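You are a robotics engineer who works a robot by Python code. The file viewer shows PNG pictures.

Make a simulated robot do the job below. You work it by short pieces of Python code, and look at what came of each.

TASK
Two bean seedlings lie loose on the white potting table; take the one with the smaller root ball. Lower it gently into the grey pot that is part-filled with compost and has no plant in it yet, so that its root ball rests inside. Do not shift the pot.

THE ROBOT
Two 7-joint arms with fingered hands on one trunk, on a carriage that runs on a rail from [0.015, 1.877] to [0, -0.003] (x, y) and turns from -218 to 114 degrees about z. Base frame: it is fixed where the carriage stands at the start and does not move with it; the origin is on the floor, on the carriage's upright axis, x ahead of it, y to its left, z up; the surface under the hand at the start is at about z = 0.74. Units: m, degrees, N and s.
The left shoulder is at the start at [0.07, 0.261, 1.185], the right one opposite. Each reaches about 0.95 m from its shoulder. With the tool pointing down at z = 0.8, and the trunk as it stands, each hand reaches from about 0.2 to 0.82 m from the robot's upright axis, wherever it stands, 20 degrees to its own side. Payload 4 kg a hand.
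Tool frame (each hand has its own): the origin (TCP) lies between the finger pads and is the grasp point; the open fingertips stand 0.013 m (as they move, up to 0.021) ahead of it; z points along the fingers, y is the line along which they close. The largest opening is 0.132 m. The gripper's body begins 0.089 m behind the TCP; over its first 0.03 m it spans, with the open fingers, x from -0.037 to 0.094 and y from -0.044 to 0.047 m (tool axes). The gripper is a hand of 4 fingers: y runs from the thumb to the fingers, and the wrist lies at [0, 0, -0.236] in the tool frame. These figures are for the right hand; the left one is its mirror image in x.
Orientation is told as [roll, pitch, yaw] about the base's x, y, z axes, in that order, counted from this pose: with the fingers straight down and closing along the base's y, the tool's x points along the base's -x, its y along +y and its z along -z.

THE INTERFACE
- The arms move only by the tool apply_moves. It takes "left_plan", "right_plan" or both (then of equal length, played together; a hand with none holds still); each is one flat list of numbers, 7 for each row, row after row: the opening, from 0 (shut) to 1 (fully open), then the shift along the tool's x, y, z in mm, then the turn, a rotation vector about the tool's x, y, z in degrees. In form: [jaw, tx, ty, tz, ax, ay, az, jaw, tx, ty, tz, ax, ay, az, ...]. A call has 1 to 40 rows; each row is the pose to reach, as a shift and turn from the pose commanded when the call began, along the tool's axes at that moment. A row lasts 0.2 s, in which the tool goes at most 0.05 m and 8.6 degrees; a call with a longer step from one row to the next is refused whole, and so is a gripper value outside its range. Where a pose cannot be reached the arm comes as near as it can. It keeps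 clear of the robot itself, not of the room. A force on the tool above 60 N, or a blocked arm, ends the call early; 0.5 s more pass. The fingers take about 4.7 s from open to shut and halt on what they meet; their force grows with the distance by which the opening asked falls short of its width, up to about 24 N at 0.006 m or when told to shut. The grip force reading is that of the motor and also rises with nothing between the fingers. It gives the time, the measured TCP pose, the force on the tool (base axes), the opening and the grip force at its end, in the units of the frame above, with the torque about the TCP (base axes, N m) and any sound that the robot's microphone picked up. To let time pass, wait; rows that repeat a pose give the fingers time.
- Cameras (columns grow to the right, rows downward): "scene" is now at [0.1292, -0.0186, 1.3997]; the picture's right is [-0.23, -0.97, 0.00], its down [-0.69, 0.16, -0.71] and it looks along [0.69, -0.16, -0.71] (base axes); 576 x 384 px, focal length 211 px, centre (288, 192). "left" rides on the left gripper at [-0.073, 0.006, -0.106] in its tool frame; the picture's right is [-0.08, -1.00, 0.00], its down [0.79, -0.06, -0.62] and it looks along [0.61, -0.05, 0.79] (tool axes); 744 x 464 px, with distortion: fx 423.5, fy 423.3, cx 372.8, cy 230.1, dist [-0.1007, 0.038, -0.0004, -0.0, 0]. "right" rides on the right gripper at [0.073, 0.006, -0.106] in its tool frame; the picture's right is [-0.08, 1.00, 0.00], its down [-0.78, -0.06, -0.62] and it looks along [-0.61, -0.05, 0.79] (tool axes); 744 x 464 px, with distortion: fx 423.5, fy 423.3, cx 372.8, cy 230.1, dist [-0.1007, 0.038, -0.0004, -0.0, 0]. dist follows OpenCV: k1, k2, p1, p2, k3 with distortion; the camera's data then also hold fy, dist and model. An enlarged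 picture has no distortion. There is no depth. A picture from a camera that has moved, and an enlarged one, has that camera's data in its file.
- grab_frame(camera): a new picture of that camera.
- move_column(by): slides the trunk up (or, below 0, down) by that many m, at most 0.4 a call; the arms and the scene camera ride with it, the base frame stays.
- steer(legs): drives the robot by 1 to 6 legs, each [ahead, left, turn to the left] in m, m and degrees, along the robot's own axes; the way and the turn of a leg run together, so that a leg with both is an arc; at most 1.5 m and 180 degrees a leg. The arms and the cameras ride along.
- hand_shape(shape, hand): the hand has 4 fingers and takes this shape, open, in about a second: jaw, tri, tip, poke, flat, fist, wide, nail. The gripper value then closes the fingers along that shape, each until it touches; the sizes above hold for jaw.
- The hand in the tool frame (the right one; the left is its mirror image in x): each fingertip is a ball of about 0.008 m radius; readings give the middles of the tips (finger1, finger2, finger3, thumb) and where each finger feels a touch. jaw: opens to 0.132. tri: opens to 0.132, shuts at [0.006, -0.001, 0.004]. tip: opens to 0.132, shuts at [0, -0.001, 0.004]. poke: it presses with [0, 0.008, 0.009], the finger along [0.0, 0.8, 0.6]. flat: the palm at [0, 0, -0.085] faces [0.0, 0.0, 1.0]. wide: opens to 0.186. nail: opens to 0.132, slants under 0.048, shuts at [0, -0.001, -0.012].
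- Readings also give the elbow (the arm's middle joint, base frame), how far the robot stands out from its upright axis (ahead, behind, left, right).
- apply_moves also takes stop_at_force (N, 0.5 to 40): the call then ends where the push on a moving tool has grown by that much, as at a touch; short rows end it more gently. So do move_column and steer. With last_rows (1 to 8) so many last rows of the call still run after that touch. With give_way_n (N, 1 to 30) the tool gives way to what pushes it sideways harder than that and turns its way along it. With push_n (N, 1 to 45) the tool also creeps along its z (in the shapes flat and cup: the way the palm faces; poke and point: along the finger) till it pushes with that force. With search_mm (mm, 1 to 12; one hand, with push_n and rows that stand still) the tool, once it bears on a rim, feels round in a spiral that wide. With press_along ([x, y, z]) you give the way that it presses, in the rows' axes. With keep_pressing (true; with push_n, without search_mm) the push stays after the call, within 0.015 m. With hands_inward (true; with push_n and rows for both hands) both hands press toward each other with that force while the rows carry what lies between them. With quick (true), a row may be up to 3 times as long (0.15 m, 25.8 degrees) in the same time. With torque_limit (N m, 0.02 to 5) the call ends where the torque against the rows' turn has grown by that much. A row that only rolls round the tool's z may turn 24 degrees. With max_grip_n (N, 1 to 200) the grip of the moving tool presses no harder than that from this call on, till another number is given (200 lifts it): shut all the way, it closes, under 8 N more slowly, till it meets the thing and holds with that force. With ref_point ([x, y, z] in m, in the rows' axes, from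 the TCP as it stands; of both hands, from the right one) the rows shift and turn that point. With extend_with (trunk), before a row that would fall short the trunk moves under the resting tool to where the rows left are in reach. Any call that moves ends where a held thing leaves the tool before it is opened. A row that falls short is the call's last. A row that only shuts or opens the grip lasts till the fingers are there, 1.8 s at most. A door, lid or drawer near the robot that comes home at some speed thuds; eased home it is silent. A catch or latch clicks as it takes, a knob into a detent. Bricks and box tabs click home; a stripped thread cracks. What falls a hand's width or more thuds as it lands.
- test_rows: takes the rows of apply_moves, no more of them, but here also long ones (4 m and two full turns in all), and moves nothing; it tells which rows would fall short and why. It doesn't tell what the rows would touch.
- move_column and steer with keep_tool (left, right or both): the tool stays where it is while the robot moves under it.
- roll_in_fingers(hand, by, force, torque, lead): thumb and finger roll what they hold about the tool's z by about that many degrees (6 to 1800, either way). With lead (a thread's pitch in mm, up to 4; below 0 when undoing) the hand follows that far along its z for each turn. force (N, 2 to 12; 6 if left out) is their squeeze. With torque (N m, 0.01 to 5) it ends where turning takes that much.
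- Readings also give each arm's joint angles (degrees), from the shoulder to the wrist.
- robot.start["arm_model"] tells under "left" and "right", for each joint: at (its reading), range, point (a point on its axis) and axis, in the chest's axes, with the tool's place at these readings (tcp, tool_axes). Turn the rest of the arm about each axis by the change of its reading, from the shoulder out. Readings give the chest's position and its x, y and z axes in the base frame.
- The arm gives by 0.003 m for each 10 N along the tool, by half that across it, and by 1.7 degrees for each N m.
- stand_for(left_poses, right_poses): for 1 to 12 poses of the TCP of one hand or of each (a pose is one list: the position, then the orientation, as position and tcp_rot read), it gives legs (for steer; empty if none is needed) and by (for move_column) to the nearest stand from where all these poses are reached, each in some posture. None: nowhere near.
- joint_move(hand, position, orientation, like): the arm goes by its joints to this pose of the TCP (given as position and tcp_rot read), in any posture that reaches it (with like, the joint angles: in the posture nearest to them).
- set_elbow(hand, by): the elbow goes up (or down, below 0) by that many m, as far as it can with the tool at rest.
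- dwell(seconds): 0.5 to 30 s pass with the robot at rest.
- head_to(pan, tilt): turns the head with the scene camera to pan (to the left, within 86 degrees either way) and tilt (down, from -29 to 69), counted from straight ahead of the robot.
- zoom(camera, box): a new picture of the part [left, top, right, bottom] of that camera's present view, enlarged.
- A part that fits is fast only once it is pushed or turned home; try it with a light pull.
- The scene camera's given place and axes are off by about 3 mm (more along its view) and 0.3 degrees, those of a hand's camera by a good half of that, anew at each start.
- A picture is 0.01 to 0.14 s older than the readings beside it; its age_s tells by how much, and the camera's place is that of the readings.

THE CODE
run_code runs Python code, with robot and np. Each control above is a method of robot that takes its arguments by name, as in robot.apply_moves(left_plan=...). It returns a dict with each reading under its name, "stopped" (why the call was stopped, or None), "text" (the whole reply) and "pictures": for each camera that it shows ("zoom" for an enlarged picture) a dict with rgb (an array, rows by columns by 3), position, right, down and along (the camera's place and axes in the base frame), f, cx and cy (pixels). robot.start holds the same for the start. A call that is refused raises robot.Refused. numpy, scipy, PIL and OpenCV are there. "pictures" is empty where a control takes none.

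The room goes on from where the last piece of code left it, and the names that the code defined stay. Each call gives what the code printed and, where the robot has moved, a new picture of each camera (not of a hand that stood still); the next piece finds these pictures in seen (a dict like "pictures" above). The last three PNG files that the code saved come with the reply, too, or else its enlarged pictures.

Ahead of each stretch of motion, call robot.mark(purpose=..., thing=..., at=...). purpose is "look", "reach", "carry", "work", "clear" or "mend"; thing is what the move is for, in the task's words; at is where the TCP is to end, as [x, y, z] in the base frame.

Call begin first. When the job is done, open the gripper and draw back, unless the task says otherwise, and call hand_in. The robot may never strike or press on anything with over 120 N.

Request:
begin()

```text
The code runs in /workdir/runs/start0.
clock: 0.0
left_position: [0.4853, 0.2785, 1.0433]
left_tcp_rot: [0.0, 0.1, 0.0]
left_ft_force: [0.6, 0.3, -0.6]
left_torque: [-0.04, 0.04, 0.0]
left_width: 0.1317
left_gripper_force: 0.0
left_shape: jaw
left_fingertips: [[-0.0226, 0.074, 0.0047], [-0.0006, 0.0744, 0.0054], [0.0232, 0.0743, 0.0046], [-0.0007, -0.0767, 0.0051]]
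left_joint angles: [86.1, 53.6, -69.3, 105.0, -87.6, 107.5, -38.6]
left_elbow: [0.3166, 0.5464, 1.1804]
right_position: [0.4873, -0.1629, 1.0947]
right_tcp_rot: [0.0, 0.0, 0.0]
right_ft_force: [-0.7, -0.1, 0.1]
right_torque: [0.01, 0.01, -0.02]
right_width: 0.1319
right_gripper_force: 0.1
right_shape: jaw
right_fingertips: [[0.0229, 0.0742, 0.0048], [0.0003, 0.0744, 0.0054], [-0.0239, 0.0744, 0.0045], [-0.0002, -0.0747, 0.0049]]
right_joint angles: [101.4, 39.7, -77.1, 122.3, 108.6, -102.0, -4.4]
right_elbow: [0.3687, -0.4729, 1.2507]
trunk travel left (down, up): [-0.662, 0.278]
robot x, y, heading: [0.003, 0.0006, -0.1]
stands out: [0.589, 0.219, 2.088, 0.548]
chest position: [0.0001, -0.0002, 1.1847]
chest axes: [[1.0, 0.0, 0.0], [0.0, 1.0, 0.0], [0.0, 0.0, 1.0]]
head pan, tilt: [-13.3, 45.0]
at 0 s; pictures: scene, right, left
```

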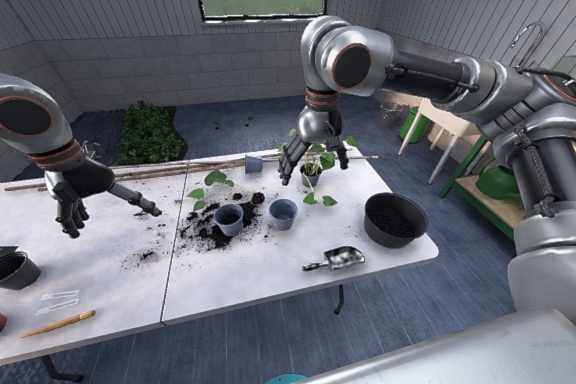

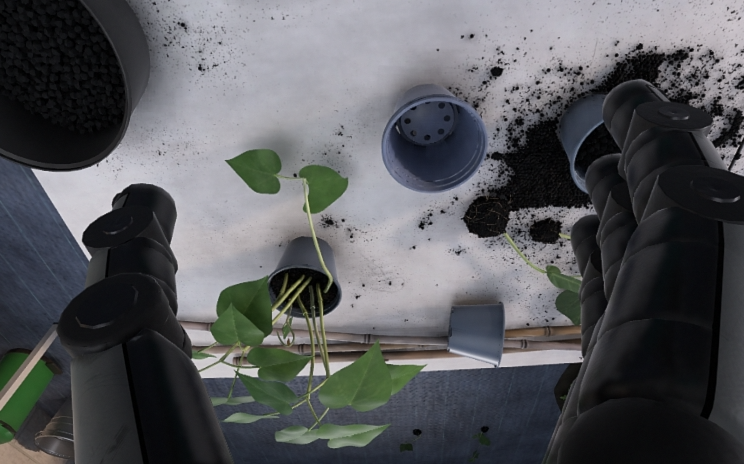

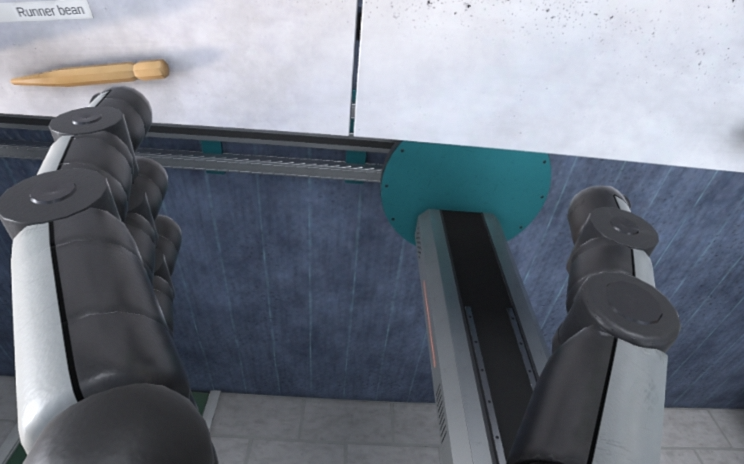

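```python
from PIL import Image
import json
print(robot.start.keys())
print({k:(v if k!='rgb' else v.shape) for k,v in robot.start['pictures']['scene'].items()})
print({k:(v if k!='rgb' else v.shape) for k,v in robot.start['pictures']['right'].items()})
z1=robot.zoom(camera='scene',box=[170,150,310,255])
z2=robot.zoom(camera='right',box=[440,160,620,340])
z3=robot.zoom(camera='scene',box=[180,160,276,224])
print(z1['text'])
print(robot.start['arm_model'])
```

```text
dict_keys(['stopped', 'text', 'clock', 'left_position', 'left_tcp_rot', 'left_ft_force', 'left_torque', 'left_width', 'left_gripper_force', 'left_shape', 'left_fingertips', 'left_joint angles', 'left_elbow', 'right_position', 'right_tcp_rot', 'right_ft_force', 'right_torque', 'right_width', 'right_gripper_force', 'right_shape', 'right_fingertips', 'right_joint angles', 'right_elbow', 'trunk travel left (down, up)', 'robot x, y, heading', 'stands out', 'chest position', 'chest axes', 'head pan, tilt', 'pictures', 'arm_model'])
{'position': array([ 0.1292, -0.0186,  1.3997]), 'right': array([-0.2293, -0.9734,  0.    ]), 'down': array([-0.6886,  0.1622, -0.7068]), 'along': array([ 0.6879, -0.1621, -0.7075]), 'f': 210.7, 'cx': 288.0, 'cy': 192.0, 'age_s': 0.019, 'rgb': (384, 576, 3)}
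{'position': array([ 0.4154, -0.1578,  1.2005]), 'right': array([ 7.650e-02,  9.971e-01, -7.000e-04]), 'down': array([ 0.7847, -0.0598,  0.6171]), 'along': array([ 0.6152, -0.0477, -0.7869]), 'f': 423.5, 'cx': 372.8, 'cy': 230.1, 'fy': 423.3, 'dist': array([-0.1007,  0.038 , -0.0004, -0.    ,  0.    ]), 'model': 'radial', 'age_s': 0.018, 'rgb': (464, 744, 3)}
3.66 times; it has an f, cx and cy of its own
{'left': {'at': [86.12, 53.63, -69.33, 105.03, -87.63, 107.5, -38.62], 'range': [[-66.0, 170.0], [-23.0, 147.0], [-147.0, 147.0], [2.0, 144.0], [-164.0, 164.0], [-115.0, 115.0], [-172.0, 172.0]], 'point': [[0.07, 0.1879, 0.0], [0.07, 0.261, 0.0], [0.1361, 0.351, -0.0045], [0.3148, 0.5436, -0.0055], [0.4019, 0.4847, 0.0276], [0.4852, 0.277, 0.0953], [0.4852, 0.277, 0.0403]], 'axis': [[0.0, -1.0, 0.0], [0.0677, 0.0, 0.9977], [-0.5917, -0.8052, 0.0401], [0.2202, -0.2093, -0.9527], [-0.5955, 0.7447, -0.3013], [0.781, 0.6245, -0.0001], [-0.0002, 0.0005, 1.0]], 'slides': [False, False, False, False, False, False, False], 'tcp': [0.4852, 0.2769, -0.1411], 'tool_axes': [[-1.0, -0.0004, -0.0002], [-0.0004, 1.0, -0.0005], [0.0002, -0.0005, -1.0]]}, 'right': {'at': [101.44, 39.68, -77.09, 122.26, 108.59, -102.01, -4.45], 'range': [[-66.0, 170.0], [-23.0, 147.0], [-147.0, 147.0], [2.0, 144.0], [-164.0, 164.0], [-115.0, 115.0], [-172.0, 172.0]], 'point': [[0.07, -0.1879, 0.0], [0.07, -0.261, 0.0], [0.1543, -0.3324, 0.0171], [0.3688, -0.4755, 0.0676], [0.4062, -0.3767, 0.0994], [0.4878, -0.1627, 0.1461], [0.4878, -0.1627, 0.0911]], 'axis': [[0.0, -1.0, 0.0], [0.1984, 0.0, -0.9801], [0.7543, -0.6386, 0.1526], [-0.3332, -0.1719, 0.9271], [0.0758, 0.9752, 0.2081], [0.997, -0.0775, 0.0], [0.0, 0.0001, -1.0]], 'slides': [False, False, False, False, False, False, False], 'tcp': [0.4878, -0.1626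, -0.0902], 'tool_axes': [[-1.0, 0.0, 0.0], [0.0, 1.0, 0.0001], [0.0, 0.0001, -1.0]]}}
at 0 s; pictures: 002_zoom.png, 003_zoom.png, 004_zoom.png
```

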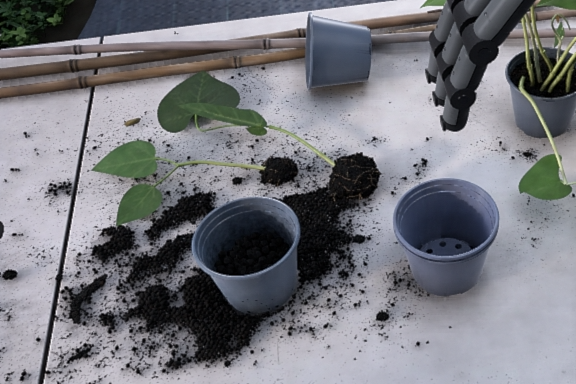

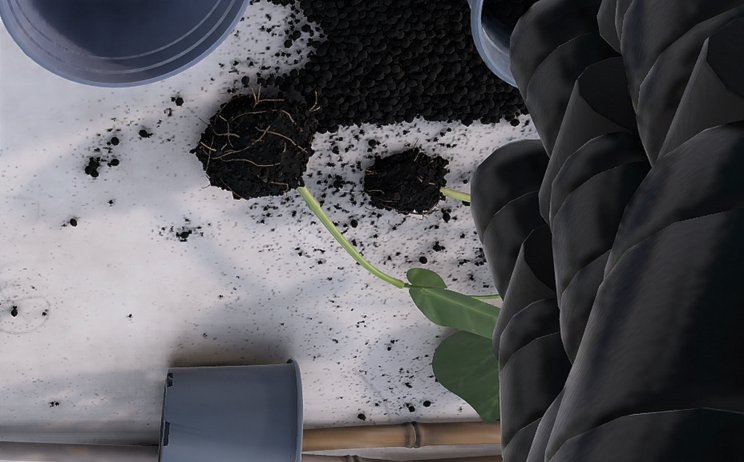

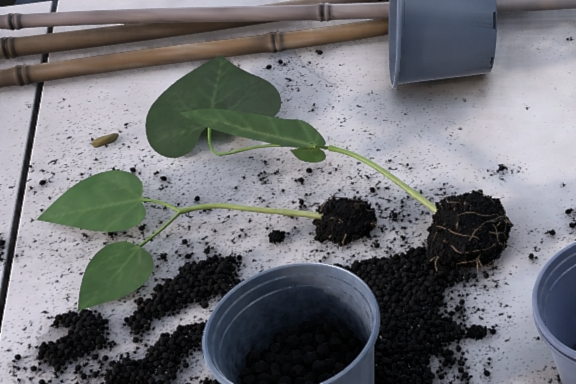

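```python
import cv2
def ray(p,u,v):
    if 'dist' in p and p['dist'] is not None:
        K=np.array([[p['f'],0,p['cx']],[0,p.get('fy',p['f']),p['cy']],[0,0,1]])
        x,y=cv2.undistortPoints(np.array([[[u,v]]],float),K,np.array(p['dist'],float))[0,0]
    else:
        x=(u-p['cx'])/p['f']; y=(v-p['cy'])/p.get('fy',p['f'])
    d=np.array(p['along'])+x*np.array(p['right'])+y*np.array(p['down'])
    return np.array(p['position']),d/np.linalg.norm(d)
def onz(p,u,v,z):
    o,d=ray(p,u,v); return o+d*(z-o[2])/d[2]
def tri(*obs):
    A=np.zeros((3,3));b=np.zeros(3);L=[]
    for p,u,v in obs:
        o,d=ray(p,u,v);M=np.eye(3)-np.outer(d,d);A+=M;b+=M@o;L.append((o,M))
    x=np.linalg.solve(A,b)
    return x.round(4),[round(float(np.linalg.norm(M@(x-o))),4) for o,M in L]
def proj(p,X):
    X=np.array(X,float)-p['position']
    c=np.array([X@p['right'],X@p['down'],X@p['along']]);x,y=c[:2]/c[2]
    if 'dist' in p and p['dist'] is not None:
        k=p['dist'];r2=x*x+y*y;s=1+k[0]*r2+k[1]*r2*r2;x*=s;y*=s
    return np.array([p['cx']+p['f']*x,p['cy']+p.get('fy',p['f'])*y])
Z1=z1['pictures']['zoom'];Z2=z2['pictures']['zoom'];Z3=z3['pictures']['zoom']
print({k:v for k,v in Z2.items() if k!='rgb'})
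print('small',tri((Z3,345,220),(Z2,405,181)))
print('big',tri((Z3,469,230),(Z2,255,145)))
print('small stem base',tri((Z3,320,215),(Z2,442,191)))
print('big stem base',tri((Z3,435,210),(Z2,302,189)))
print('big stem node',tri((Z3,329,148),(Z2,403,285)))
for n,(u,v) in dict(s0=(320,215),s1=(260,209),s2=(215,205),node=(181,210),l1=(143,199),l2=(140,245),l1t=(39,219),l2t=(79,310)).items():
    print(n,onz(Z3,u,v,0.745).round(4),onz(Z3,u,v,0.755).round(4))
z4=robot.zoom(camera='scene',box=[196,192,268,240]);Z4=z4['pictures']['zoom']
z5=robot.zoom(camera='right',box=[520,80,660,220]);Z5=z5['pictures']['zoom']
z6=robot.zoom(camera='right',box=[500,195,600,265]);Z6=z6['pictures']['zoom']
```

```text
{'position': array([ 0.4154, -0.1578,  1.2005]), 'right': array([ 7.650e-02,  9.971e-01, -7.000e-04]), 'down': array([ 0.7847, -0.0598,  0.6171]), 'along': array([ 0.6152, -0.0477, -0.7869]), 'f': 1046.8, 'cx': -28.6, 'cy': 179.2, 'age_s': 0.018}
small (array([0.7823, 0.049 , 0.753 ]), [0.0018, 0.0018])
big (array([ 0.7502, -0.0351,  0.7552]), [0.0017, 0.0017])
small stem base (array([0.7815, 0.0648, 0.7633]), [0.0023, 0.0023])
big stem base (array([ 0.7671, -0.0131,  0.768 ]), [0.0052, 0.0052])
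big stem node (array([0.8456, 0.0542, 0.7674]), [0.0026, 0.0026])
s0 [0.7971 0.0663 0.745 ] [0.7869 0.065  0.755 ]
s1 [0.8131 0.1081 0.745 ] [0.8027 0.1062 0.755 ]
s2 [0.8247 0.1398 0.745 ] [0.8141 0.1374 0.755 ]
node [0.8252 0.1636 0.745 ] [0.8145 0.1608 0.755 ]
l1 [0.843  0.1908 0.745 ] [0.8321 0.1876 0.755 ]
l2 [0.7964 0.1908 0.745 ] [0.7862 0.1876 0.755 ]
l1t [0.8392 0.2625 0.745 ] [0.8284 0.2582 0.755 ]
l2t [0.7444 0.2278 0.745 ] [0.735 0.224 0.755]
at 0 s; pictures: 005_zoom.png, 006_zoom.png, 007_zoom.png
```

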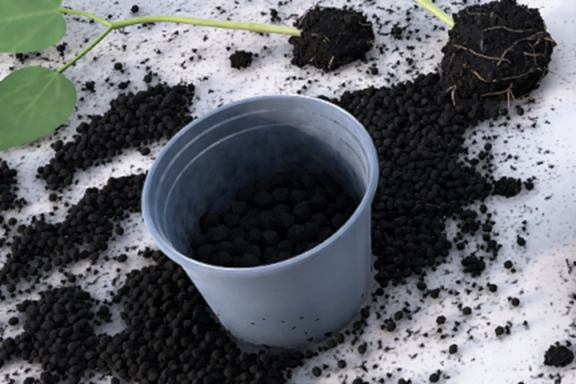

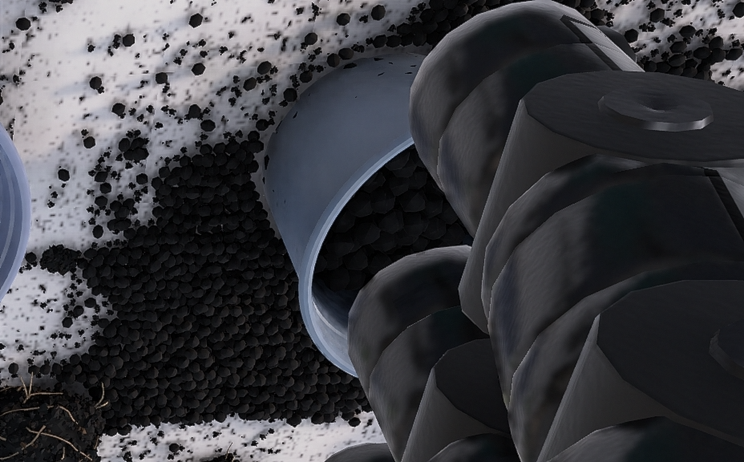

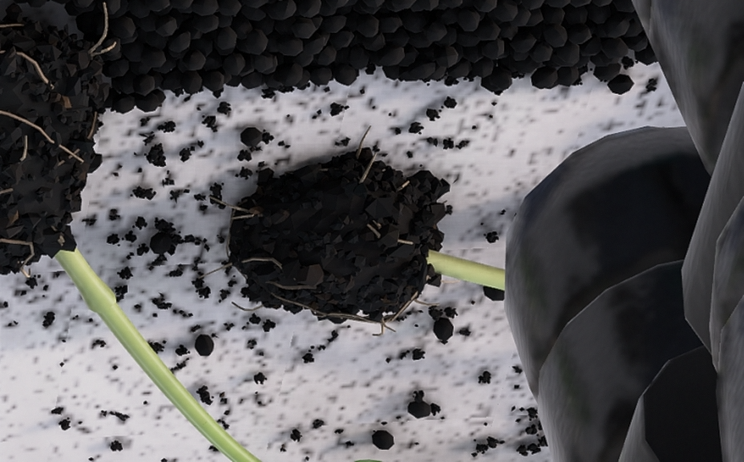

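```python
from scipy.optimize import least_squares
rimZ4=[(142,205),(150,172),(180,134),(220,108),(270,95),(320,98),(358,119),(376,152),(378,180),(365,212),(335,243),(290,265),(240,275),(195,270),(160,250),(145,226)]
rimZ5=[(410,132),(375,152),(340,187),(313,230),(299,275),(301,315),(320,352),(354,376)]
def res(x,sets):
    r=[]
    for p,pts in sets:
        for u,v in pts:
            q=onz(p,u,v,x[2]); r.append(np.hypot(q[0]-x[0],q[1]-x[1])-x[3])
    return r
f=least_squares(res,[0.65,0.06,0.82,0.05],args=([(Z4,rimZ4),(Z5,rimZ5)],));print(f.x,np.round(f.fun,4))
baseZ4=[(222,325),(245,343),(280,348),(320,340),(350,320),(368,295)]
baseZ5=[(420,54),(380,54),(340,68),(300,100),(275,135),(265,170),(270,205)]
f2=least_squares(res,[0.65,0.06,0.74,0.035],args=([(Z4,baseZ4),(Z5,baseZ5)],));print(f2.x,np.round(f2.fun,4))
# compost edge on far wall
for z in (0.76,0.77,0.78,0.79):
    print(z,[np.hypot(*(onz(Z4,u,v,z)[:2]-f.x[:2])).round(4) for u,v in [(195,240),(210,212),(250,183),(290,172),(330,180),(355,205)]])
a=robot.zoom(camera='scene',box=[20,130,180,250])
b=robot.zoom(camera='scene',box=[250,90,400,195])
c=robot.zoom(camera='scene',box=[0,230,120,340])
```

```text
[0.63024024 0.07724363 0.82252993 0.05026355] [-0.0001 -0.001  -0.0017 -0.0011 -0.0007  0.0005  0.0008  0.0005  0.0014
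  0.0017  0.0015  0.0004  0.0007  0.0012  0.0012  0.0006 -0.0031 -0.0018
 -0.0017 -0.0017 -0.001  -0.0001  0.0012  0.0024]
[0.63139663 0.07900796 0.74425379 0.03541958] [ 0.      0.0005  0.0004  0.0019  0.0026  0.0032 -0.0008 -0.0014 -0.0018
 -0.0025 -0.0018 -0.0009  0.0006]
0.76 [np.float64(0.0479), np.float64(0.0523), np.float64(0.0552), np.float64(0.0557), np.float64(0.0513), np.float64(0.0434)]
0.77 [np.float64(0.0423), np.float64(0.0447), np.float64(0.0464), np.float64(0.0471), np.float64(0.0444), np.float64(0.0395)]
0.78 [np.float64(0.0379), np.float64(0.0377), np.float64(0.0376), np.float64(0.0387), np.float64(0.0382), np.float64(0.037)]
0.79 [np.float64(0.0349), np.float64(0.0315), np.float64(0.0288), np.float64(0.0306), np.float64(0.0331), np.float64(0.0363)]
at 0 s; pictures: 008_zoom.png, 009_zoom.png, 010_zoom.png
```

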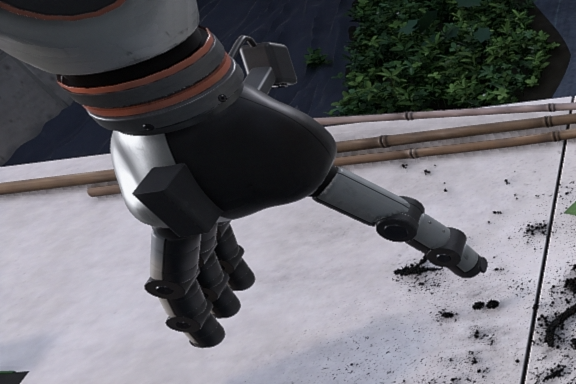

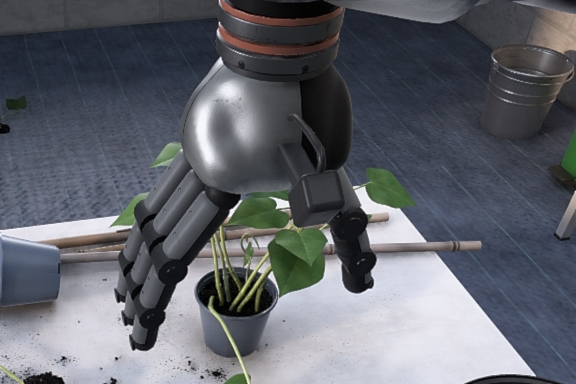

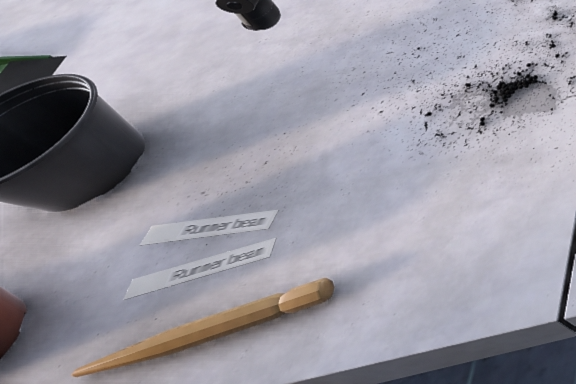

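```python
from scipy.spatial.transform import Rotation as Ro, Slerp
R0=np.diag([-1.,1,-1])
def rpy2R(r): return Ro.from_euler('xyz',r,degrees=True).as_matrix()@R0
def R2rpy(R): return Ro.from_matrix(R@R0.T).as_euler('xyz',degrees=True)
B=np.array([0.7823,0.049,0.755])
d=(B-Z6['position'])@Z6['along'];print('px mm',1000*d/Z6['f'], 'len',215*d/Z6['f'],'wid',165*d/Z6['f'])
d=(B-Z4['position'])@Z4['along'];print('scene len',84*d/Z4['f'],'wid',64*d/Z4['f'])
print(tri((Z4,332,38),(Z6,337,237)),tri((Z4,300,32),(Z6,430,260)))
for z in (0.755,0.76,0.765):
    print(z,onz(Z6,430,260,z).round(4),onz(Z6,505,280,z).round(4),onz(Z4,300,32,z).round(4),onz(Z4,240,26,z).round(4))
def Rg(az,tilt):
    # az: heading of stem from +x (deg); tilt>0: wrist leans over the stem
    s=np.array([np.cos(np.radians(az)),np.sin(np.radians(az)),0]);up=np.array([0,0,1.])
    t=np.radians(tilt)
    z=-(np.cos(t)*up+np.sin(t)*s); x=np.cos(t)*s-np.sin(t)*up
    return np.column_stack([x,np.cross(z,x),z])
def rel(p0,Ra,p,R,j):
    return [float(j)]+list(1000*Ra.T@(np.array(p)-p0))+list(Ro.from_matrix(Ra.T@R).as_rotvec(degrees=True))
st=robot.start
p0=np.array(st['left_position']);Ra=rpy2R(st['left_tcp_rot'])
for tilt in (30,40):
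    G=Rg(76,tilt);print(R2rpy(G))
    rows=rel(p0,Ra,B+[0,0.03,0.1],G,.5)+rel(p0,Ra,B,G,.5)+rel(p0,Ra,B+[0,0,.12],Rg(76,20),.5)+rel(p0,Ra,[.63,.078,.88],Rg(76,-15),.5)+rel(p0,Ra,[.63,.078,.80],Rg(76,-15),.5)
    print(robot.test_rows(left_plan=rows)['text'])
a=robot.zoom(camera='scene',box=[222,180,254,202])
b=robot.zoom(camera='scene',box=[350,180,440,255])
```

```text
px mm 0.20885563053097345 len 0.04490396056415929 wid 0.03446117903761062
scene len 0.04456523015599976 wid 0.03395446107123791
(array([0.7824, 0.0491, 0.7528]), [0.0021, 0.0021]) (array([0.7809, 0.0642, 0.7631]), [0.0025, 0.0025])
0.755 [0.7909 0.07   0.755 ] [0.7976 0.087  0.755 ] [0.7857 0.0643 0.755 ] [0.7975 0.0952 0.755 ]
0.76 [0.7866 0.0675 0.76  ] [0.7933 0.0842 0.76  ] [0.7806 0.0637 0.76  ] [0.7924 0.0943 0.76  ]
0.765 [0.7824 0.0649 0.765 ] [0.789  0.0815 0.765 ] [0.7755 0.063  0.765 ] [0.7872 0.0934 0.765 ]
[   0.  -30. -104.]
left hand would fall short: row 1, 2, 3, 4 (row 1: joint 7 at its end (1 is at the shoulder); short by 0.054 m and 14.0 degrees; another posture of the arm reaches the last pose; with extend_with the robot looks for a place from which the rows are in reach)
left fingertips at the last pose, as now bent (base frame): [[0.697, 0.038, 0.79], [0.703, 0.06, 0.796], [0.708, 0.081, 0.802], [0.557, 0.096, 0.797]]
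[   0.  -40. -104.]
left hand would fall short: row 1, 2, 3, 4 (row 1: joint 7 at its end (1 is at the shoulder); short by 0.062 m and 16.0 degrees; another posture of the arm reaches the last pose; with extend_with the robot looks for a place from which the rows are in reach)
left fingertips at the last pose, as now bent (base frame): [[0.697, 0.038, 0.79], [0.703, 0.06, 0.796], [0.708, 0.081, 0.802], [0.557, 0.096, 0.797]]
at 0 s; pictures: scene, 013_zoom.png, 014_zoom.png
```

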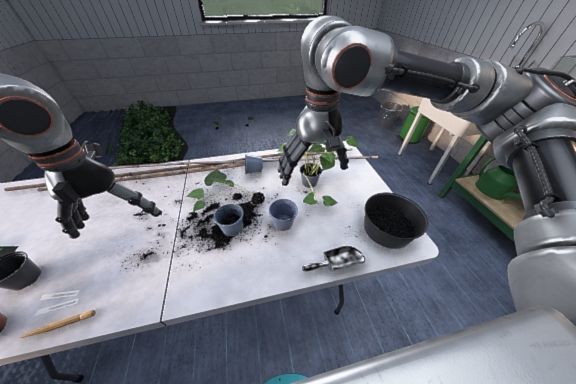

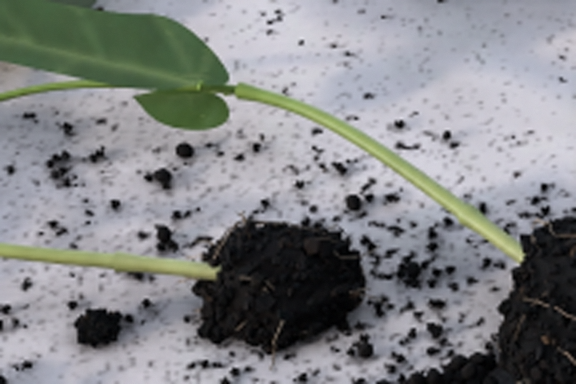

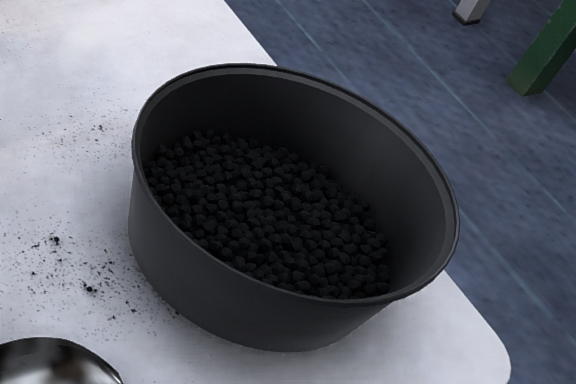

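```python
AM=robot.start['arm_model']
def fk(h,q,chest=np.array([0,0,1.1847])):
    m=AM[h];R=np.eye(3);t=np.zeros(3);pts=[]
    for i in range(7):
        p=np.array(m['point'][i]);a=np.array(m['axis'][i]);a=a/np.linalg.norm(a)
        pts.append(R@p+t+chest)
        Ri=Ro.from_rotvec(a*np.radians(q[i]-m['at'][i])).as_matrix()
        t=t+R@(p-Ri@p);R=R@Ri
    return R@np.array(m['tcp'])+t+chest,R@np.array(m['tool_axes']).T,pts
def ik(h,p,R,q0,chest=np.array([0,0,1.1847]),w=1e-5):
    lo,hi=np.array(AM[h]['range']).T
    def r(q):
        P,Q,_=fk(h,q,chest)
        return np.r_[P-p,0.3*Ro.from_matrix(Q@R.T).as_rotvec(),w*(q-q0)]
    s=least_squares(r,np.clip(q0,lo+1.1,hi-1.1),bounds=(lo+1,hi-1))
    return s.x,np.linalg.norm(s.fun[:6])
rng=np.random.default_rng(0)
Fl=np.diag([-1.,-1,1])
for h,flip in (('left',0),('left',1),('right',1),('right',0)):
  for nm,p,t in (('grasp',B,30),('place',np.array([.63,.078,.80]),-15)):
    G=Rg(76,t)@(Fl if flip else np.eye(3))
    q,e=ik(h,p,G,np.array(AM[h]['at']))
    print(h,flip,nm,'near',q.round(0),round(e,4),fk(h,q)[2][3].round(2))
    lo,hi=np.array(AM[h]['range']).T
    for k in range(6):
        q,e=ik(h,p,G,rng.uniform(lo,hi))
        if e<.002: print('     ',q.round(0),fk(h,q)[2][3].round(2))
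```

```text
left 0 grasp near [  67.    9.  -72.   31.  -90.   67. -171.] 0.093 [0.42 0.29 1.05]
left 0 place near [  78.    9.  -93.   58. -109.   89. -142.] 0.0 [0.43 0.29 1.11]
      [  74.    9.  -84.   59. -118.   93. -144.] [0.43 0.29 1.08]
      [  84.    8. -105.   58.  -99.   82. -141.] [0.44 0.28 1.14]
      [  39.  -22.  -20.   65.  -19. -112.    8.] [0.31 0.11 0.94]
      [  60.    8.  -73.   79.   49. -107.   50.] [0.4  0.28 1.  ]
left 1 grasp near [  74.   -0. -146.    9.   -4.   67.  -19.] 0.0574 [0.42 0.24 1.06]
left 1 place near [  72.    9.  -80.   59. -122.   95.   35.] 0.0 [0.43 0.29 1.07]
      [ 100.   -4. -146.   59.  -59.   60.   35.] [0.44 0.22 1.23]
      [ 37. -22.  -0.  77. 145. 112. -15.] [0.3  0.12 0.93]
right 1 grasp near [  75.  -22. -113.   25.   82.  -83. -117.] 0.1303 [ 0.39 -0.09  1.09]
right 1 place near [ 78.   5. -98.  77.  80. -63. -92.] 0.0 [ 0.43 -0.26  1.1 ]
      [ 75.   3. -91.  52. -94.  66.  62.] [ 0.43 -0.25  1.09]
right 0 grasp near [  75.  -22. -113.   25.   82.  -83.   63.] 0.1302 [ 0.39 -0.09  1.09]
right 0 place near [ 70.   5. -87.  77.  72. -72.  85.] 0.0 [ 0.42 -0.26  1.06]
      [  88.    2. -114.   78.   94.  -51.   89.] [ 0.44 -0.25  1.16]
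      [  97.   -4. -128.   77.  111.  -40.   85.] [ 0.44 -0.21  1.21]
      [  57.   -2.  -50.   55. -132.   86. -126.] [ 0.39 -0.23  1.  ]
at 0 s; pictures: none, as the robot has not moved
```

```python
def ikb(h,p,R,q0,head=0,dz=0,y=0):
    Rz=Ro.from_euler('z',head,degrees=True).as_matrix()
    q,e=ik(h,Rz.T@(np.array(p)-[0,y,0]),Rz.T@R,np.array(q0,float),np.array([0,0,1.1847+dz]))
    return q,e,Rz@fk(h,q,np.array([0,0,1.1847+dz]))[2][3]+[0,y,0]
for head in (-20,-25,-30,-35,-40):
  for y in (0,0.1):
    q=np.array(AM['left']['at'])
    print('head',head,'y',y)
    for nm,p,t in (('pre',B+[0.01,0.04,0.08],35),('grasp',B,35),('over',[.63,.078,.88],-15),('place',[.63,.078,.80],-15)):
        q,e,el=ikb('left',p,Rg(76,t),q,head,0,y)
        print('   ',nm,q.round(0),round(e,4),el.round(2))
P=[list(B)+list(R2rpy(Rg(76,35))),[.63,.078,.80]+list(R2rpy(Rg(76,-15)))]
print(robot.stand_for(left_poses=[[float(v) for v in p] for p in P])['text'])
```

```text
head -20 y 0
    pre [  57.   40.  -47.   49.  -90.   82. -171.] 0.0482 [0.48 0.34 1.04]
    grasp [  54.   36.  -52.   47.  -90.   72. -171.] 0.0567 [0.47 0.32 1.01]
    over [  69.   41.  -69.   88. -116.  108. -132.] 0.0 [0.5  0.33 1.09]
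    place [  63.   39.  -71.   84. -121.  100. -133.] 0.0 [0.49 0.33 1.06]
head -20 y 0.1
    pre [  63.   30.  -52.   40.  -90.   78. -171.] 0.0333 [0.5  0.37 1.05]
    grasp [  59.   25.  -56.   37.  -90.   69. -171.] 0.0463 [0.49 0.34 1.02]
    over [  76.   27.  -76.   76. -113.  106. -128.] 0.0 [0.52 0.34 1.11]
    place [  70.   25.  -79.   72. -117.   98. -129.] 0.0 [0.51 0.33 1.07]
head -25 y 0
    pre [  52.   47.  -40.   53.  -90.   83. -171.] 0.0412 [0.49 0.34 1.03]
    grasp [  49.   42.  -46.   50.  -90.   73. -171.] 0.0494 [0.48 0.32 1.01]
    over [  63.   47.  -61.   94. -118.  111. -131.] 0.0 [0.51 0.33 1.07]
    place [  57.   46.  -64.   90. -122.  103. -132.] 0.0 [0.5  0.33 1.04]
head -25 y 0.1
    pre [  58.   37.  -47.   44.  -90.   80. -171.] 0.0236 [0.51 0.37 1.04]
    grasp [  55.   32.  -52.   41.  -90.   71. -171.] 0.0362 [0.5  0.35 1.01]
    over [  71.   34.  -71.   82. -115.  109. -126.] 0.0 [0.53 0.34 1.09]
    place [  65.   33.  -73.   78. -120.  101. -127.] 0.0 [0.52 0.34 1.06]
head -30 y 0
    pre [  44.   52.  -32.   56.  -90.   84. -171.] 0.0361 [0.49 0.34 1.03]
    grasp [  41.   48.  -38.   54.  -90.   74. -171.] 0.0439 [0.49 0.32 1.  ]
    over [  55.   53.  -52.   99. -119.  113. -131.] 0.0 [0.52 0.33 1.06]
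    place [  49.   52.  -54.   95. -123.  104. -131.] 0.0 [0.5  0.33 1.04]
head -30 y 0.1
    pre [  53.   43.  -41.   49.  -90.   81. -171.] 0.0158 [0.52 0.38 1.03]
    grasp [  50.   38.  -46.   46.  -90.   71. -171.] 0.0279 [0.51 0.35 1.  ]
    over [  66.   41.  -63.   88. -117.  112. -125.] 0.0 [0.54 0.34 1.07]
    place [  60.   39.  -66.   84. -122.  104. -125.] 0.0 [0.53 0.34 1.04]
head -35 y 0
    pre [  33.   57.  -20.   60.  -90.   85. -171.] 0.0329 [0.5  0.34 1.02]
    grasp [  32.   53.  -28.   58.  -90.   75. -171.] 0.0403 [0.5  0.32 1.  ]
    over [  46.   60.  -42.  103. -118.  114. -130.] 0.0 [0.52 0.33 1.06]
    place [  40.   58.  -45.   99. -123.  105. -130.] 0.0 [0.51 0.33 1.03]
head -35 y 0.1
    pre [  45.   49.  -33.   53.  -90.   82. -171.] 0.0099 [0.53 0.38 1.02]
    grasp [  43.   44.  -39.   50.  -90.   72. -171.] 0.0215 [0.52 0.35 1.  ]
    over [  60.   47.  -56.   93. -118.  114. -123.] 0.0 [0.55 0.34 1.06]
    place [  54.   46.  -59.   90. -123.  105. -124.] 0.0 [0.54 0.34 1.03]
head -40 y 0
    pre [  20.   60.   -6.   63.  -90.   86. -171.] 0.0317 [0.5  0.34 1.02]
    grasp [  21.   56.  -16.   61.  -90.   76. -171.] 0.0386 [0.5  0.32 1.  ]
    over [  34.   65.  -29.  107. -117.  114. -129.] 0.0 [0.52 0.33 1.06]
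    place [  27.   63.  -32.  103. -123.  105. -129.] 0.0 [0.51 0.34 1.03]
head -40 y 0.1
    pre [  36.   54.  -22.   57.  -90.   83. -171.] 0.006 [0.53 0.38 1.02]
    grasp [  35.   49.  -29.   54.  -90.   73. -171.] 0.017 [0.53 0.36 0.99]
    over [  55.   54.  -51.   98. -117.  114. -121.] 0.0 [0.56 0.34 1.06]
    place [  48.   53.  -54.   94. -121.  105. -122.] 0.0 [0.55 0.35 1.04]
legs: [[0.0, 0.0, -60.0]]
by: -0.1
at 0 s; pictures: scene
```

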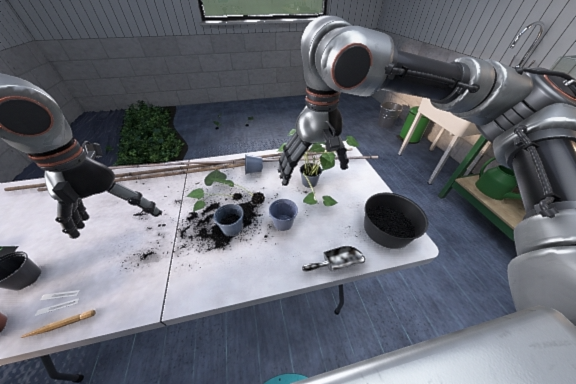

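```python
lo,hi=np.array(AM['left']['range']).T
out=[]
for head in (-25,-35,-45,-55):
  for y in (0,0.15,0.25,0.35):
   for dz in (0,-0.1):
    q=np.array(AM['left']['at']);mg=[];E=0;Q=[]
    for nm,p,t in (('pre',B+[0.01,0.04,0.08],35),('grasp',B,35),('over',[.63,.078,.88],-15),('place',[.63,.078,.80],-15)):
        q,e,el=ikb('left',p,Rg(76,t),q,head,dz,y);E=max(E,e);mg.append(min((q-lo).min(),(hi-q).min()));Q.append(q.round(0))
    if E<0.003: print(head,y,dz,np.round(mg),Q[1],Q[2])
```

```text
-35 0.15 -0.1 [8. 5. 1. 9.] [  59.   46.  -57.   50.  -78.   74. -167.] [  83.   43.  -74.   87. -103.  114. -118.]
-35 0.25 -0.1 [10.  6.  4. 11.] [  66.   32.  -59.   37.  -82.   73. -166.] [  87.   28.  -80.   70. -103.  111. -119.]
-45 0.15 -0.1 [ 9.  7.  1. 10.] [  51.   64.  -57.   62.  -68.   67. -165.] [  81.   59.  -72.   97. -100.  114. -114.]
-45 0.25 0 [ 7.  1.  7. 15.] [  50.   44.  -52.   41.  -79.   65. -171.] [  71.   43.  -71.   82. -111.  108. -114.]
-45 0.25 -0.1 [15. 12.  1.  9.] [  57.   51.  -56.   53.  -77.   69. -160.] [  84.   44.  -75.   82. -102.  114. -113.]
-45 0.35 -0.1 [16. 11.  4. 11.] [  65.   36.  -58.   36.  -82.   69. -161.] [  88.   28.  -80.   62. -103.  111. -117.]
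-55 0.15 -0.1 [ 2.  1.  1. 12.] [  35.   83.  -57.   71.  -51.   57. -171.] [  71.   75.  -62.  105.  -98.  114. -112.]
-55 0.25 0 [ 6.  2.  9. 17.] [  39.   62.  -55.   54.  -64.   56. -170.] [  66.   59.  -68.   92. -107.  106. -110.]
-55 0.25 -0.1 [13. 11.  2. 11.] [  51.   70.  -64.   64.  -62.   59. -161.] [  82.   60.  -75.   92.  -98.  113. -109.]
-55 0.35 0 [12.  5. 10. 18.] [  49.   48.  -53.   40.  -75.   60. -167.] [  74.   44.  -74.   74. -108.  105. -112.]
-55 0.35 -0.1 [20. 16.  1.  9.] [  56.   55.  -56.   52.  -76.   65. -156.] [  84.   45.  -75.   75. -102.  114. -111.]
at 0 s; pictures: none, as the robot has not moved
```

```python
print('wall',onz(robot.start['pictures']['left'],480,402,0), 'table edge',onz(robot.start['pictures']['left'],480,146,0.74),onz(robot.start['pictures']['left'],200,125,0.74))
def emu(head,y,dz,az,t,tp=-15):
    Rz=Ro.from_euler('z',head,degrees=True).as_matrix();rows=[]
    G=Rg(az,t)
    for p,R in ((B-0.09*G[:,2],G),(B,G),(B+[0,0,.10],Rg(az,t-10)),([.632,.085,.88],Rg(az,tp)),([.632,.085,.80],Rg(az,tp)),([.62,.05,.92],Rg(az,tp))):
        rows+=rel(p0,Ra,Rz.T@(np.array(p)-[0,y,dz]),Rz.T@R,.5)
    return robot.test_rows(left_plan=rows)['text'].split('\n')[0][:150]
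for head,y,dz in ((-35,.2,0),(-45,.25,0),(-45,.3,0),(-50,.35,0),(-35,.2,-.1),(-45,.25,-.06),(-45,.3,-.08)):
    for t in (35,42):
        print(head,y,dz,t,emu(head,y,dz,77,t))
```

```text
wall [-1.43195919 -0.43560037  0.        ] table edge [0.36218599 0.15220489 0.74      ] [0.36439015 0.4491397  0.74      ]
-35 0.2 0 35 left hand would fall short: row 2 (row 2: joint 7 at its end (1 is at the shoulder); short by 0.034 m and 0.0 degrees; another posture of the arm reac
-35 0.2 0 42 left hand would fall short: row 1, 2 (row 1: joint 7 at its end (1 is at the shoulder); short by 0.008 m and 2.0 degrees; another posture of the arm r
-45 0.25 0 35 every row is in reach
-45 0.25 0 42 left hand would fall short: row 2 (row 2: joint 7 at its end (1 is at the shoulder); short by 0.039 m and 0.0 degrees; another posture of the arm reac
-45 0.3 0 35 every row is in reach
-45 0.3 0 42 left hand would fall short: row 2 (row 2: joint 7 at its end (1 is at the shoulder); short by 0.034 m and 0.0 degrees; another posture of the arm reac
-50 0.35 0 35 every row is in reach
-50 0.35 0 42 left hand would fall short: row 2 (row 2: joint 7 at its end (1 is at the shoulder); short by 0.011 m and 0.0 degrees; another posture of the arm reac
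-35 0.2 -0.1 35 every row is in reach
-35 0.2 -0.1 42 every row is in reach
-45 0.25 -0.06 35 every row is in reach
-45 0.25 -0.06 42 every row is in reach
-45 0.3 -0.08 35 every row is in reach
-45 0.3 -0.08 42 every row is in reach
at 0 s; pictures: scene
```

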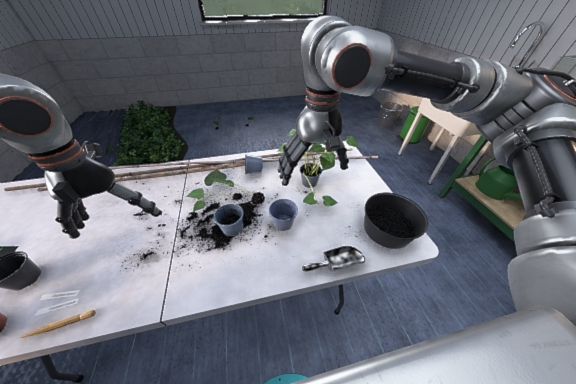

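```python
robot.mark(purpose='reach',thing='bean seedling with the smaller root ball',at=[0.54,0.125,0.963])
r=robot.steer(legs=[[0,0.28,-45]]);print(r['text'])
if not r['stopped']:
    r=robot.move_column(by=-0.08)
    r=robot.hand_shape(shape='tip',hand='left')
    robot.mark(purpose='look',thing='seedling and grey pot',at=r['left_position'])
    r=robot.head_to(pan=30,tilt=45);print(r['text'])
```

```text
clock: 2.6
left_position: [0.5417, 0.1097, 1.0428]
left_tcp_rot: [-0.1, 0.0, -45.0]
left_ft_force: [-0.1, -0.1, -0.3]
left_torque: [0.0, 0.01, -0.03]
left_width: 0.1317
left_gripper_force: 0.0
left_shape: jaw
left_fingertips: [[-0.0226, 0.074, 0.0047], [-0.0006, 0.0744, 0.0054], [0.0232, 0.0743, 0.0046], [-0.0007, -0.0767, 0.0051]]
left_joint angles: [86.1, 53.6, -69.3, 105.0, -87.6, 107.5, -38.6]
left_elbow: [0.608, 0.416, 1.1795]
right_position: [0.2335, -0.2044, 1.0952]
right_tcp_rot: [0.0, 0.1, -44.9]
right_ft_force: [0.4, -0.5, 0.6]
right_torque: [0.0, 0.01, 0.01]
right_width: 0.1319
right_gripper_force: 0.0
right_shape: jaw
right_fingertips: [[0.0229, 0.0742, 0.0048], [0.0003, 0.0744, 0.0054], [-0.0239, 0.0744, 0.0045], [-0.0002, -0.0747, 0.0049]]
right_joint angles: [101.4, 39.7, -77.1, 122.3, 108.6, -102.0, -4.4]
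right_elbow: [-0.0714, -0.3411, 1.252]
trunk travel left (down, up): [-0.662, 0.278]
robot x, y, heading: [0.004, 0.2563, -45.1]
stands out: [0.59, 1.369, 1.393, 0.547]
chest position: [0.0028, 0.2552, 1.1855]
chest axes: [[0.7082, -0.706, -0.0011], [0.706, 0.7082, -0.0003], [0.001, -0.0005, 1.0]]
head pan, tilt: [-13.3, 45.0]
cut short: leg 1
clock: 6.5
left_position: [0.5412, 0.1092, 0.9632]
left_tcp_rot: [-0.1, 0.0, -45.0]
left_ft_force: [0.0, 0.4, 0.7]
left_torque: [-0.01, -0.01, 0.0]
left_width: 0.1318
left_gripper_force: 0.0
left_shape: tip
left_fingertips: [[-0.0226, 0.0984, -0.0078], [-0.0006, 0.0744, 0.0054], [0.0233, 0.0985, -0.0079], [-0.0007, -0.0767, 0.0051]]
left_joint angles: [85.8, 53.6, -69.2, 105.1, -87.8, 107.5, -38.7]
left_elbow: [0.6082, 0.4185, 1.0991]
right_position: [0.232, -0.2045, 1.0142]
right_tcp_rot: [0.0, 0.0, -44.9]
right_ft_force: [-0.8, 0.3, -1.1]
right_torque: [0.02, 0.01, -0.01]
right_width: 0.1319
right_gripper_force: 0.0
right_shape: jaw
right_fingertips: [[0.0229, 0.0742, 0.0048], [0.0003, 0.0744, 0.0054], [-0.0239, 0.0744, 0.0045], [-0.0002, -0.0747, 0.0049]]
right_joint angles: [101.2, 39.7, -77.1, 122.4, 108.4, -102.0, -4.4]
right_elbow: [-0.0731, -0.3425, 1.1735]
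trunk travel left (down, up): [-0.582, 0.358]
robot x, y, heading: [0.004, 0.2567, -45.1]
stands out: [0.589, 1.37, 1.392, 0.548]
chest position: [0.0019, 0.2544, 1.107]
chest axes: [[0.7079, -0.7063, 0.0], [0.7063, 0.7079, 0.0], [0.0, 0.0, 1.0]]
head pan, tilt: [30.0, 45.0]
at 6 s; pictures: scene, right, left
```

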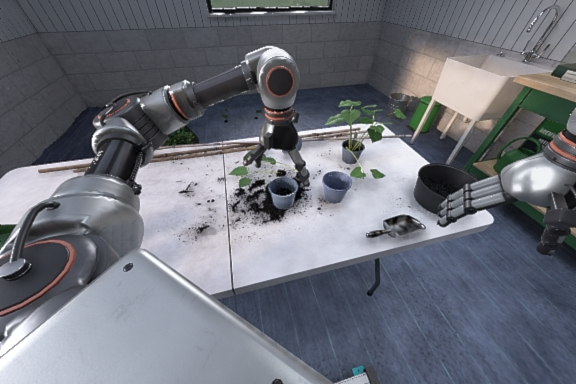

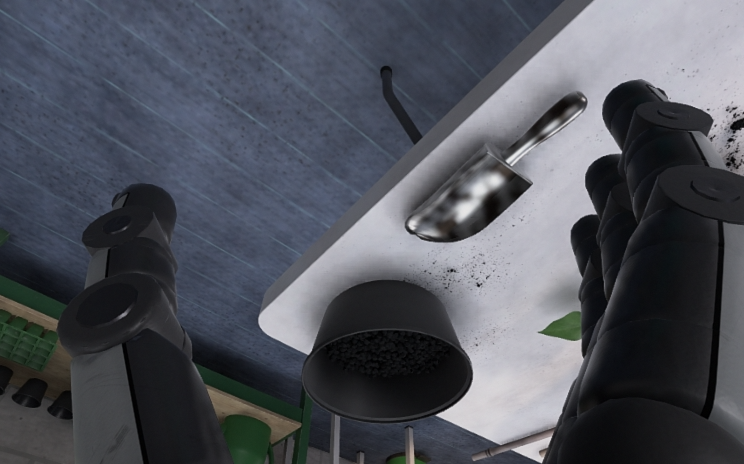

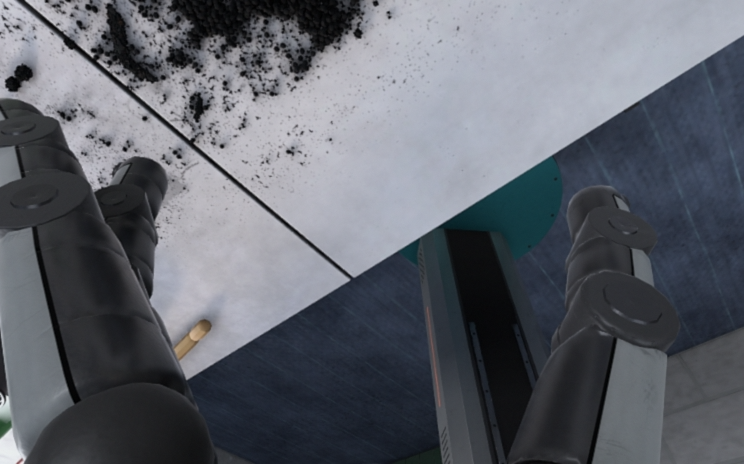

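```python
S1=robot.zoom(camera='scene',box=[240,160,330,220])['pictures']['zoom']
def bez(P,s):
    P=[np.array(p,float) for p in P]
    while len(P)>1: P=[a*(1-s)+b*s for a,b in zip(P[:-1],P[1:])]
    return P[0]
def ease(s): return s*s*(3-2*s)
def path(pa,Ra,ctrl,Rb,j,n,rs=lambda s:s):
    sl=Slerp([0,1],Ro.from_matrix([Ra,Rb]));rows=[]
    for i in range(1,n+1):
        s=ease(i/n)
        rows+=rel(pa,Ra,bez([pa]+list(ctrl),s),sl(float(np.clip(rs(s),0,1))).as_matrix(),j)
    return [float(v) for v in rows]
def show(r):
    for k in ('stopped','clock','left_position','left_tcp_rot','left_ft_force','left_torque','left_width','left_gripper_force','left_fingertips','left_joint angles','chest position'): print(k,r.get(k))
    print([l for l in r['text'].split('\n') if not l.startswith(('right_','left_p','left_tcp','left_f','left_j','left_w','left_g','left_e','left_s','left_tor','chest','clock','head','stands','trunk','robot x'))])
pc=np.array(r['left_position']);Rc=rpy2R(r['left_tcp_rot'])
G=Rg(76,38);pre=np.array([0.786,0.066,0.835])
rows=path(pc,Rc,[[0.72,0.085,0.95],pre],G,0.42,15)
t=robot.test_rows(left_plan=rows+rel(pc,Rc,[0.783,0.053,0.76],G,.42))['text'];print(t)
if t.startswith('every'):
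    robot.mark(purpose='reach',thing='bean seedling with the smaller root ball',at=list(pre))
    r=robot.apply_moves(left_plan=rows);show(r);pc=pre;Rc=G
    S2=robot.zoom(camera='scene',box=[230,110,350,200])['pictures']['zoom']
```

```text
every row is in reach
left fingertips at the last pose, as now bent (base frame): [[0.875, 0.017, 0.781], [0.854, 0.033, 0.757], [0.884, 0.052, 0.753], [0.709, 0.069, 0.758]]
stopped None
clock 9.9
left_position [0.7845, 0.0663, 0.8342]
left_tcp_rot [0.1, -37.8, -104.1]
left_ft_force [0.1, 0.2, -0.2]
left_torque [0.01, 0.0, -0.02]
left_width 0.055
left_gripper_force 0.2
left_fingertips [[-0.0237, 0.1004, -0.0102], [-0.0003, 0.0352, 0.0048], [0.0225, 0.101, -0.0099], [-0.0003, -0.0369, 0.0039]]
left_joint angles [62.4, 56.0, -60.7, 57.7, -71.0, 69.9, -158.1]
chest position [0.0021, 0.2572, 1.1046]
["left joints allow a turn about the tool's z of: [10.0, -330.0]"]
at 10 s; pictures: scene, left, 038_zoom.png, 041_zoom.png
```

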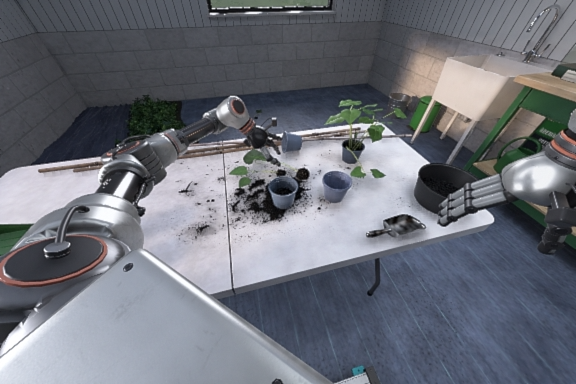

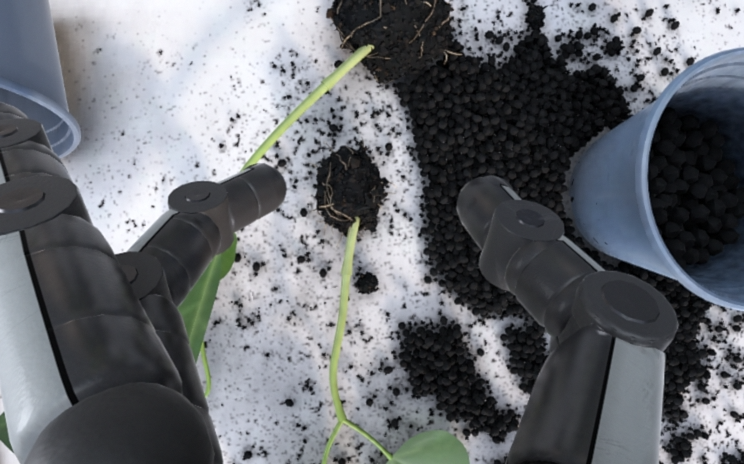

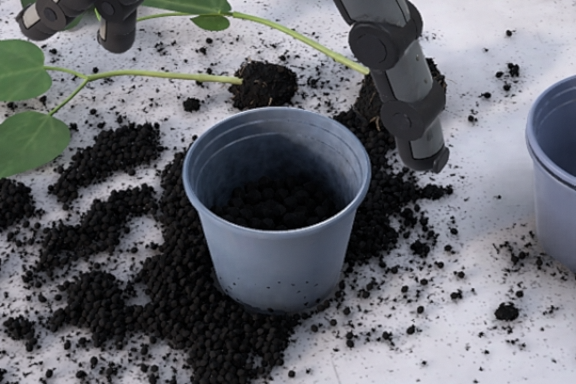

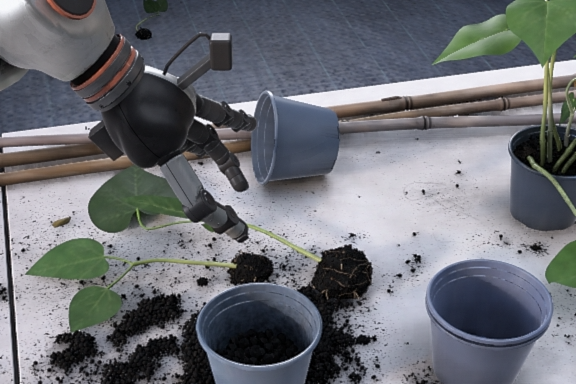

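```python
L1=seen['left']
print({k:v for k,v in L1.items() if k!='rgb'})
LZ=robot.zoom(camera='left',box=[270,130,440,250])['pictures']['zoom']
print('ball',tri((L1,350,189),(S2,251,268)),tri((L1,350,189),(Z6,337,237)),tri((L1,350,189),(Z4,332,38)))
print('stem base',tri((L1,357,219),(S2,236,266)),tri((L1,357,219),(Z6,430,260)),tri((L1,357,219),(Z4,300,32)))
print('node',tri((L1,342,420),(S2,135,263)),tri((L1,342,420),(Z3,181,210)))
print('crumb',tri((L1,367,283),(S2,202,281)),tri((L1,367,283),(Z4,241,59)))
print('big stem base',tri((L1,371,47),(S2,320,260)))
rimL=[(735,49),(700,59),(668,86),(648,120),(637,160),(638,205),(652,248),(680,281),(712,301),(742,311)]
rimS1=[(182,172),(190,145),(220,119),(275,107),(325,116),(358,138),(371,170),(362,200),(330,226),(275,239),(225,228),(192,202)]
for sets in ([(L1,rimL),(S1,rimS1)],[(L1,rimL),(Z5,rimZ5)],[(L1,rimL),(S1,rimS1),(Z4,rimZ4),(Z5,rimZ5)]):
    f=least_squares(res,[0.63,0.08,0.82,0.05],args=(sets,));print(f.x.round(4),np.abs(f.fun).max().round(4))
pm=np.array(r['left_position']);Rm=rpy2R(r['left_tcp_rot'])
def ontool(p,u,v,x=0):
    o,d=ray(p,u,v);o=Rm.T@(o-pm);d=Rm.T@d;return (o+d*(x-o[0])/d[0]).round(4)
print('finger outer',[ontool(L1,*q) for q in [(262,164),(243,170),(215,183),(170,208),(128,250)]])
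print('finger inner',[ontool(L1,*q) for q in [(286,187),(275,210),(235,232),(215,255),(180,303)]])
print('thumb outer',[ontool(L1,*q) for q in [(490,176),(508,183),(522,200),(563,236),(603,270),(665,350)]])
print('thumb inner',[ontool(L1,*q) for q in [(457,205),(480,250),(510,292),(545,330)]])
print('joints',ontool(L1,197,196,-.01),ontool(L1,530,218,-.011),ontool(L1,630,300,-.013))
```

```text
{'position': array([0.7915, 0.0702, 0.9627]), 'right': array([-0.9823,  0.181 ,  0.0479]), 'down': array([0.1815, 0.9834, 0.0058]), 'along': array([-0.046 ,  0.0144, -0.9988]), 'f': 423.5, 'cx': 372.8, 'cy': 230.1, 'fy': 423.3, 'dist': array([-0.1007,  0.038 , -0.0004, -0.    ,  0.    ]), 'model': 'radial', 'age_s': 0.021}
ball (array([0.7891, 0.0497, 0.7449]), [0.0007, 0.0007]) (array([0.7887, 0.0516, 0.7489]), [0.0009, 0.0009]) (array([0.7892, 0.0498, 0.7431]), [0.0005, 0.0005])
stem base (array([0.7883, 0.0653, 0.7514]), [0.0011, 0.0011]) (array([0.7881, 0.0673, 0.7588]), [0.0009, 0.0009]) (array([0.7886, 0.0655, 0.752 ]), [0.0008, 0.0008])
node (array([0.8134, 0.1615, 0.7567]), [0.0017, 0.0017]) (array([0.8139, 0.1619, 0.7564]), [0.0014, 0.0014])
crumb (array([0.7891, 0.0997, 0.7391]), [0.0007, 0.0007]) (array([0.7893, 0.0993, 0.7387]), [0.0011, 0.0011])
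big stem base (array([ 0.7668, -0.0153,  0.759 ]), [0.0002, 0.0002])
[0.6343 0.0791 0.8163 0.0515] 0.0016
[0.6363 0.0803 0.8173 0.0504] 0.001
[0.6348 0.0791 0.8165 0.0509] 0.0031
finger outer [array([0.    , 0.0385, 0.0238]), array([0.   , 0.044, 0.019]), array([0.    , 0.0508, 0.0099]), array([ 0.    ,  0.0598, -0.005 ]), array([ 0.    ,  0.0637, -0.0243])]
finger inner [array([0.    , 0.028 , 0.0101]), array([ 0.    ,  0.0291, -0.0028]), array([ 0.    ,  0.0381, -0.0142]), array([ 0.    ,  0.0408, -0.0241]), array([ 0.    ,  0.0441, -0.0409])]
thumb outer [array([ 0.    , -0.0425,  0.0265]), array([ 0.    , -0.0482,  0.0225]), array([ 0.    , -0.0503,  0.012 ]), array([ 0.    , -0.058 , -0.0065]), array([ 0.    , -0.0646, -0.0211]), array([ 0.    , -0.0684, -0.048 ])]
thumb inner [array([ 0.    , -0.027 ,  0.0063]), array([ 0.    , -0.0301, -0.0155]), array([ 0.    , -0.0347, -0.0314]), array([ 0.    , -0.0402, -0.0432])]
joints [-0.01    0.0476 -0.0124] [-0.011  -0.0417 -0.014 ] [-0.013  -0.0545 -0.045 ]
at 10 s; pictures: 043_zoom.png
```

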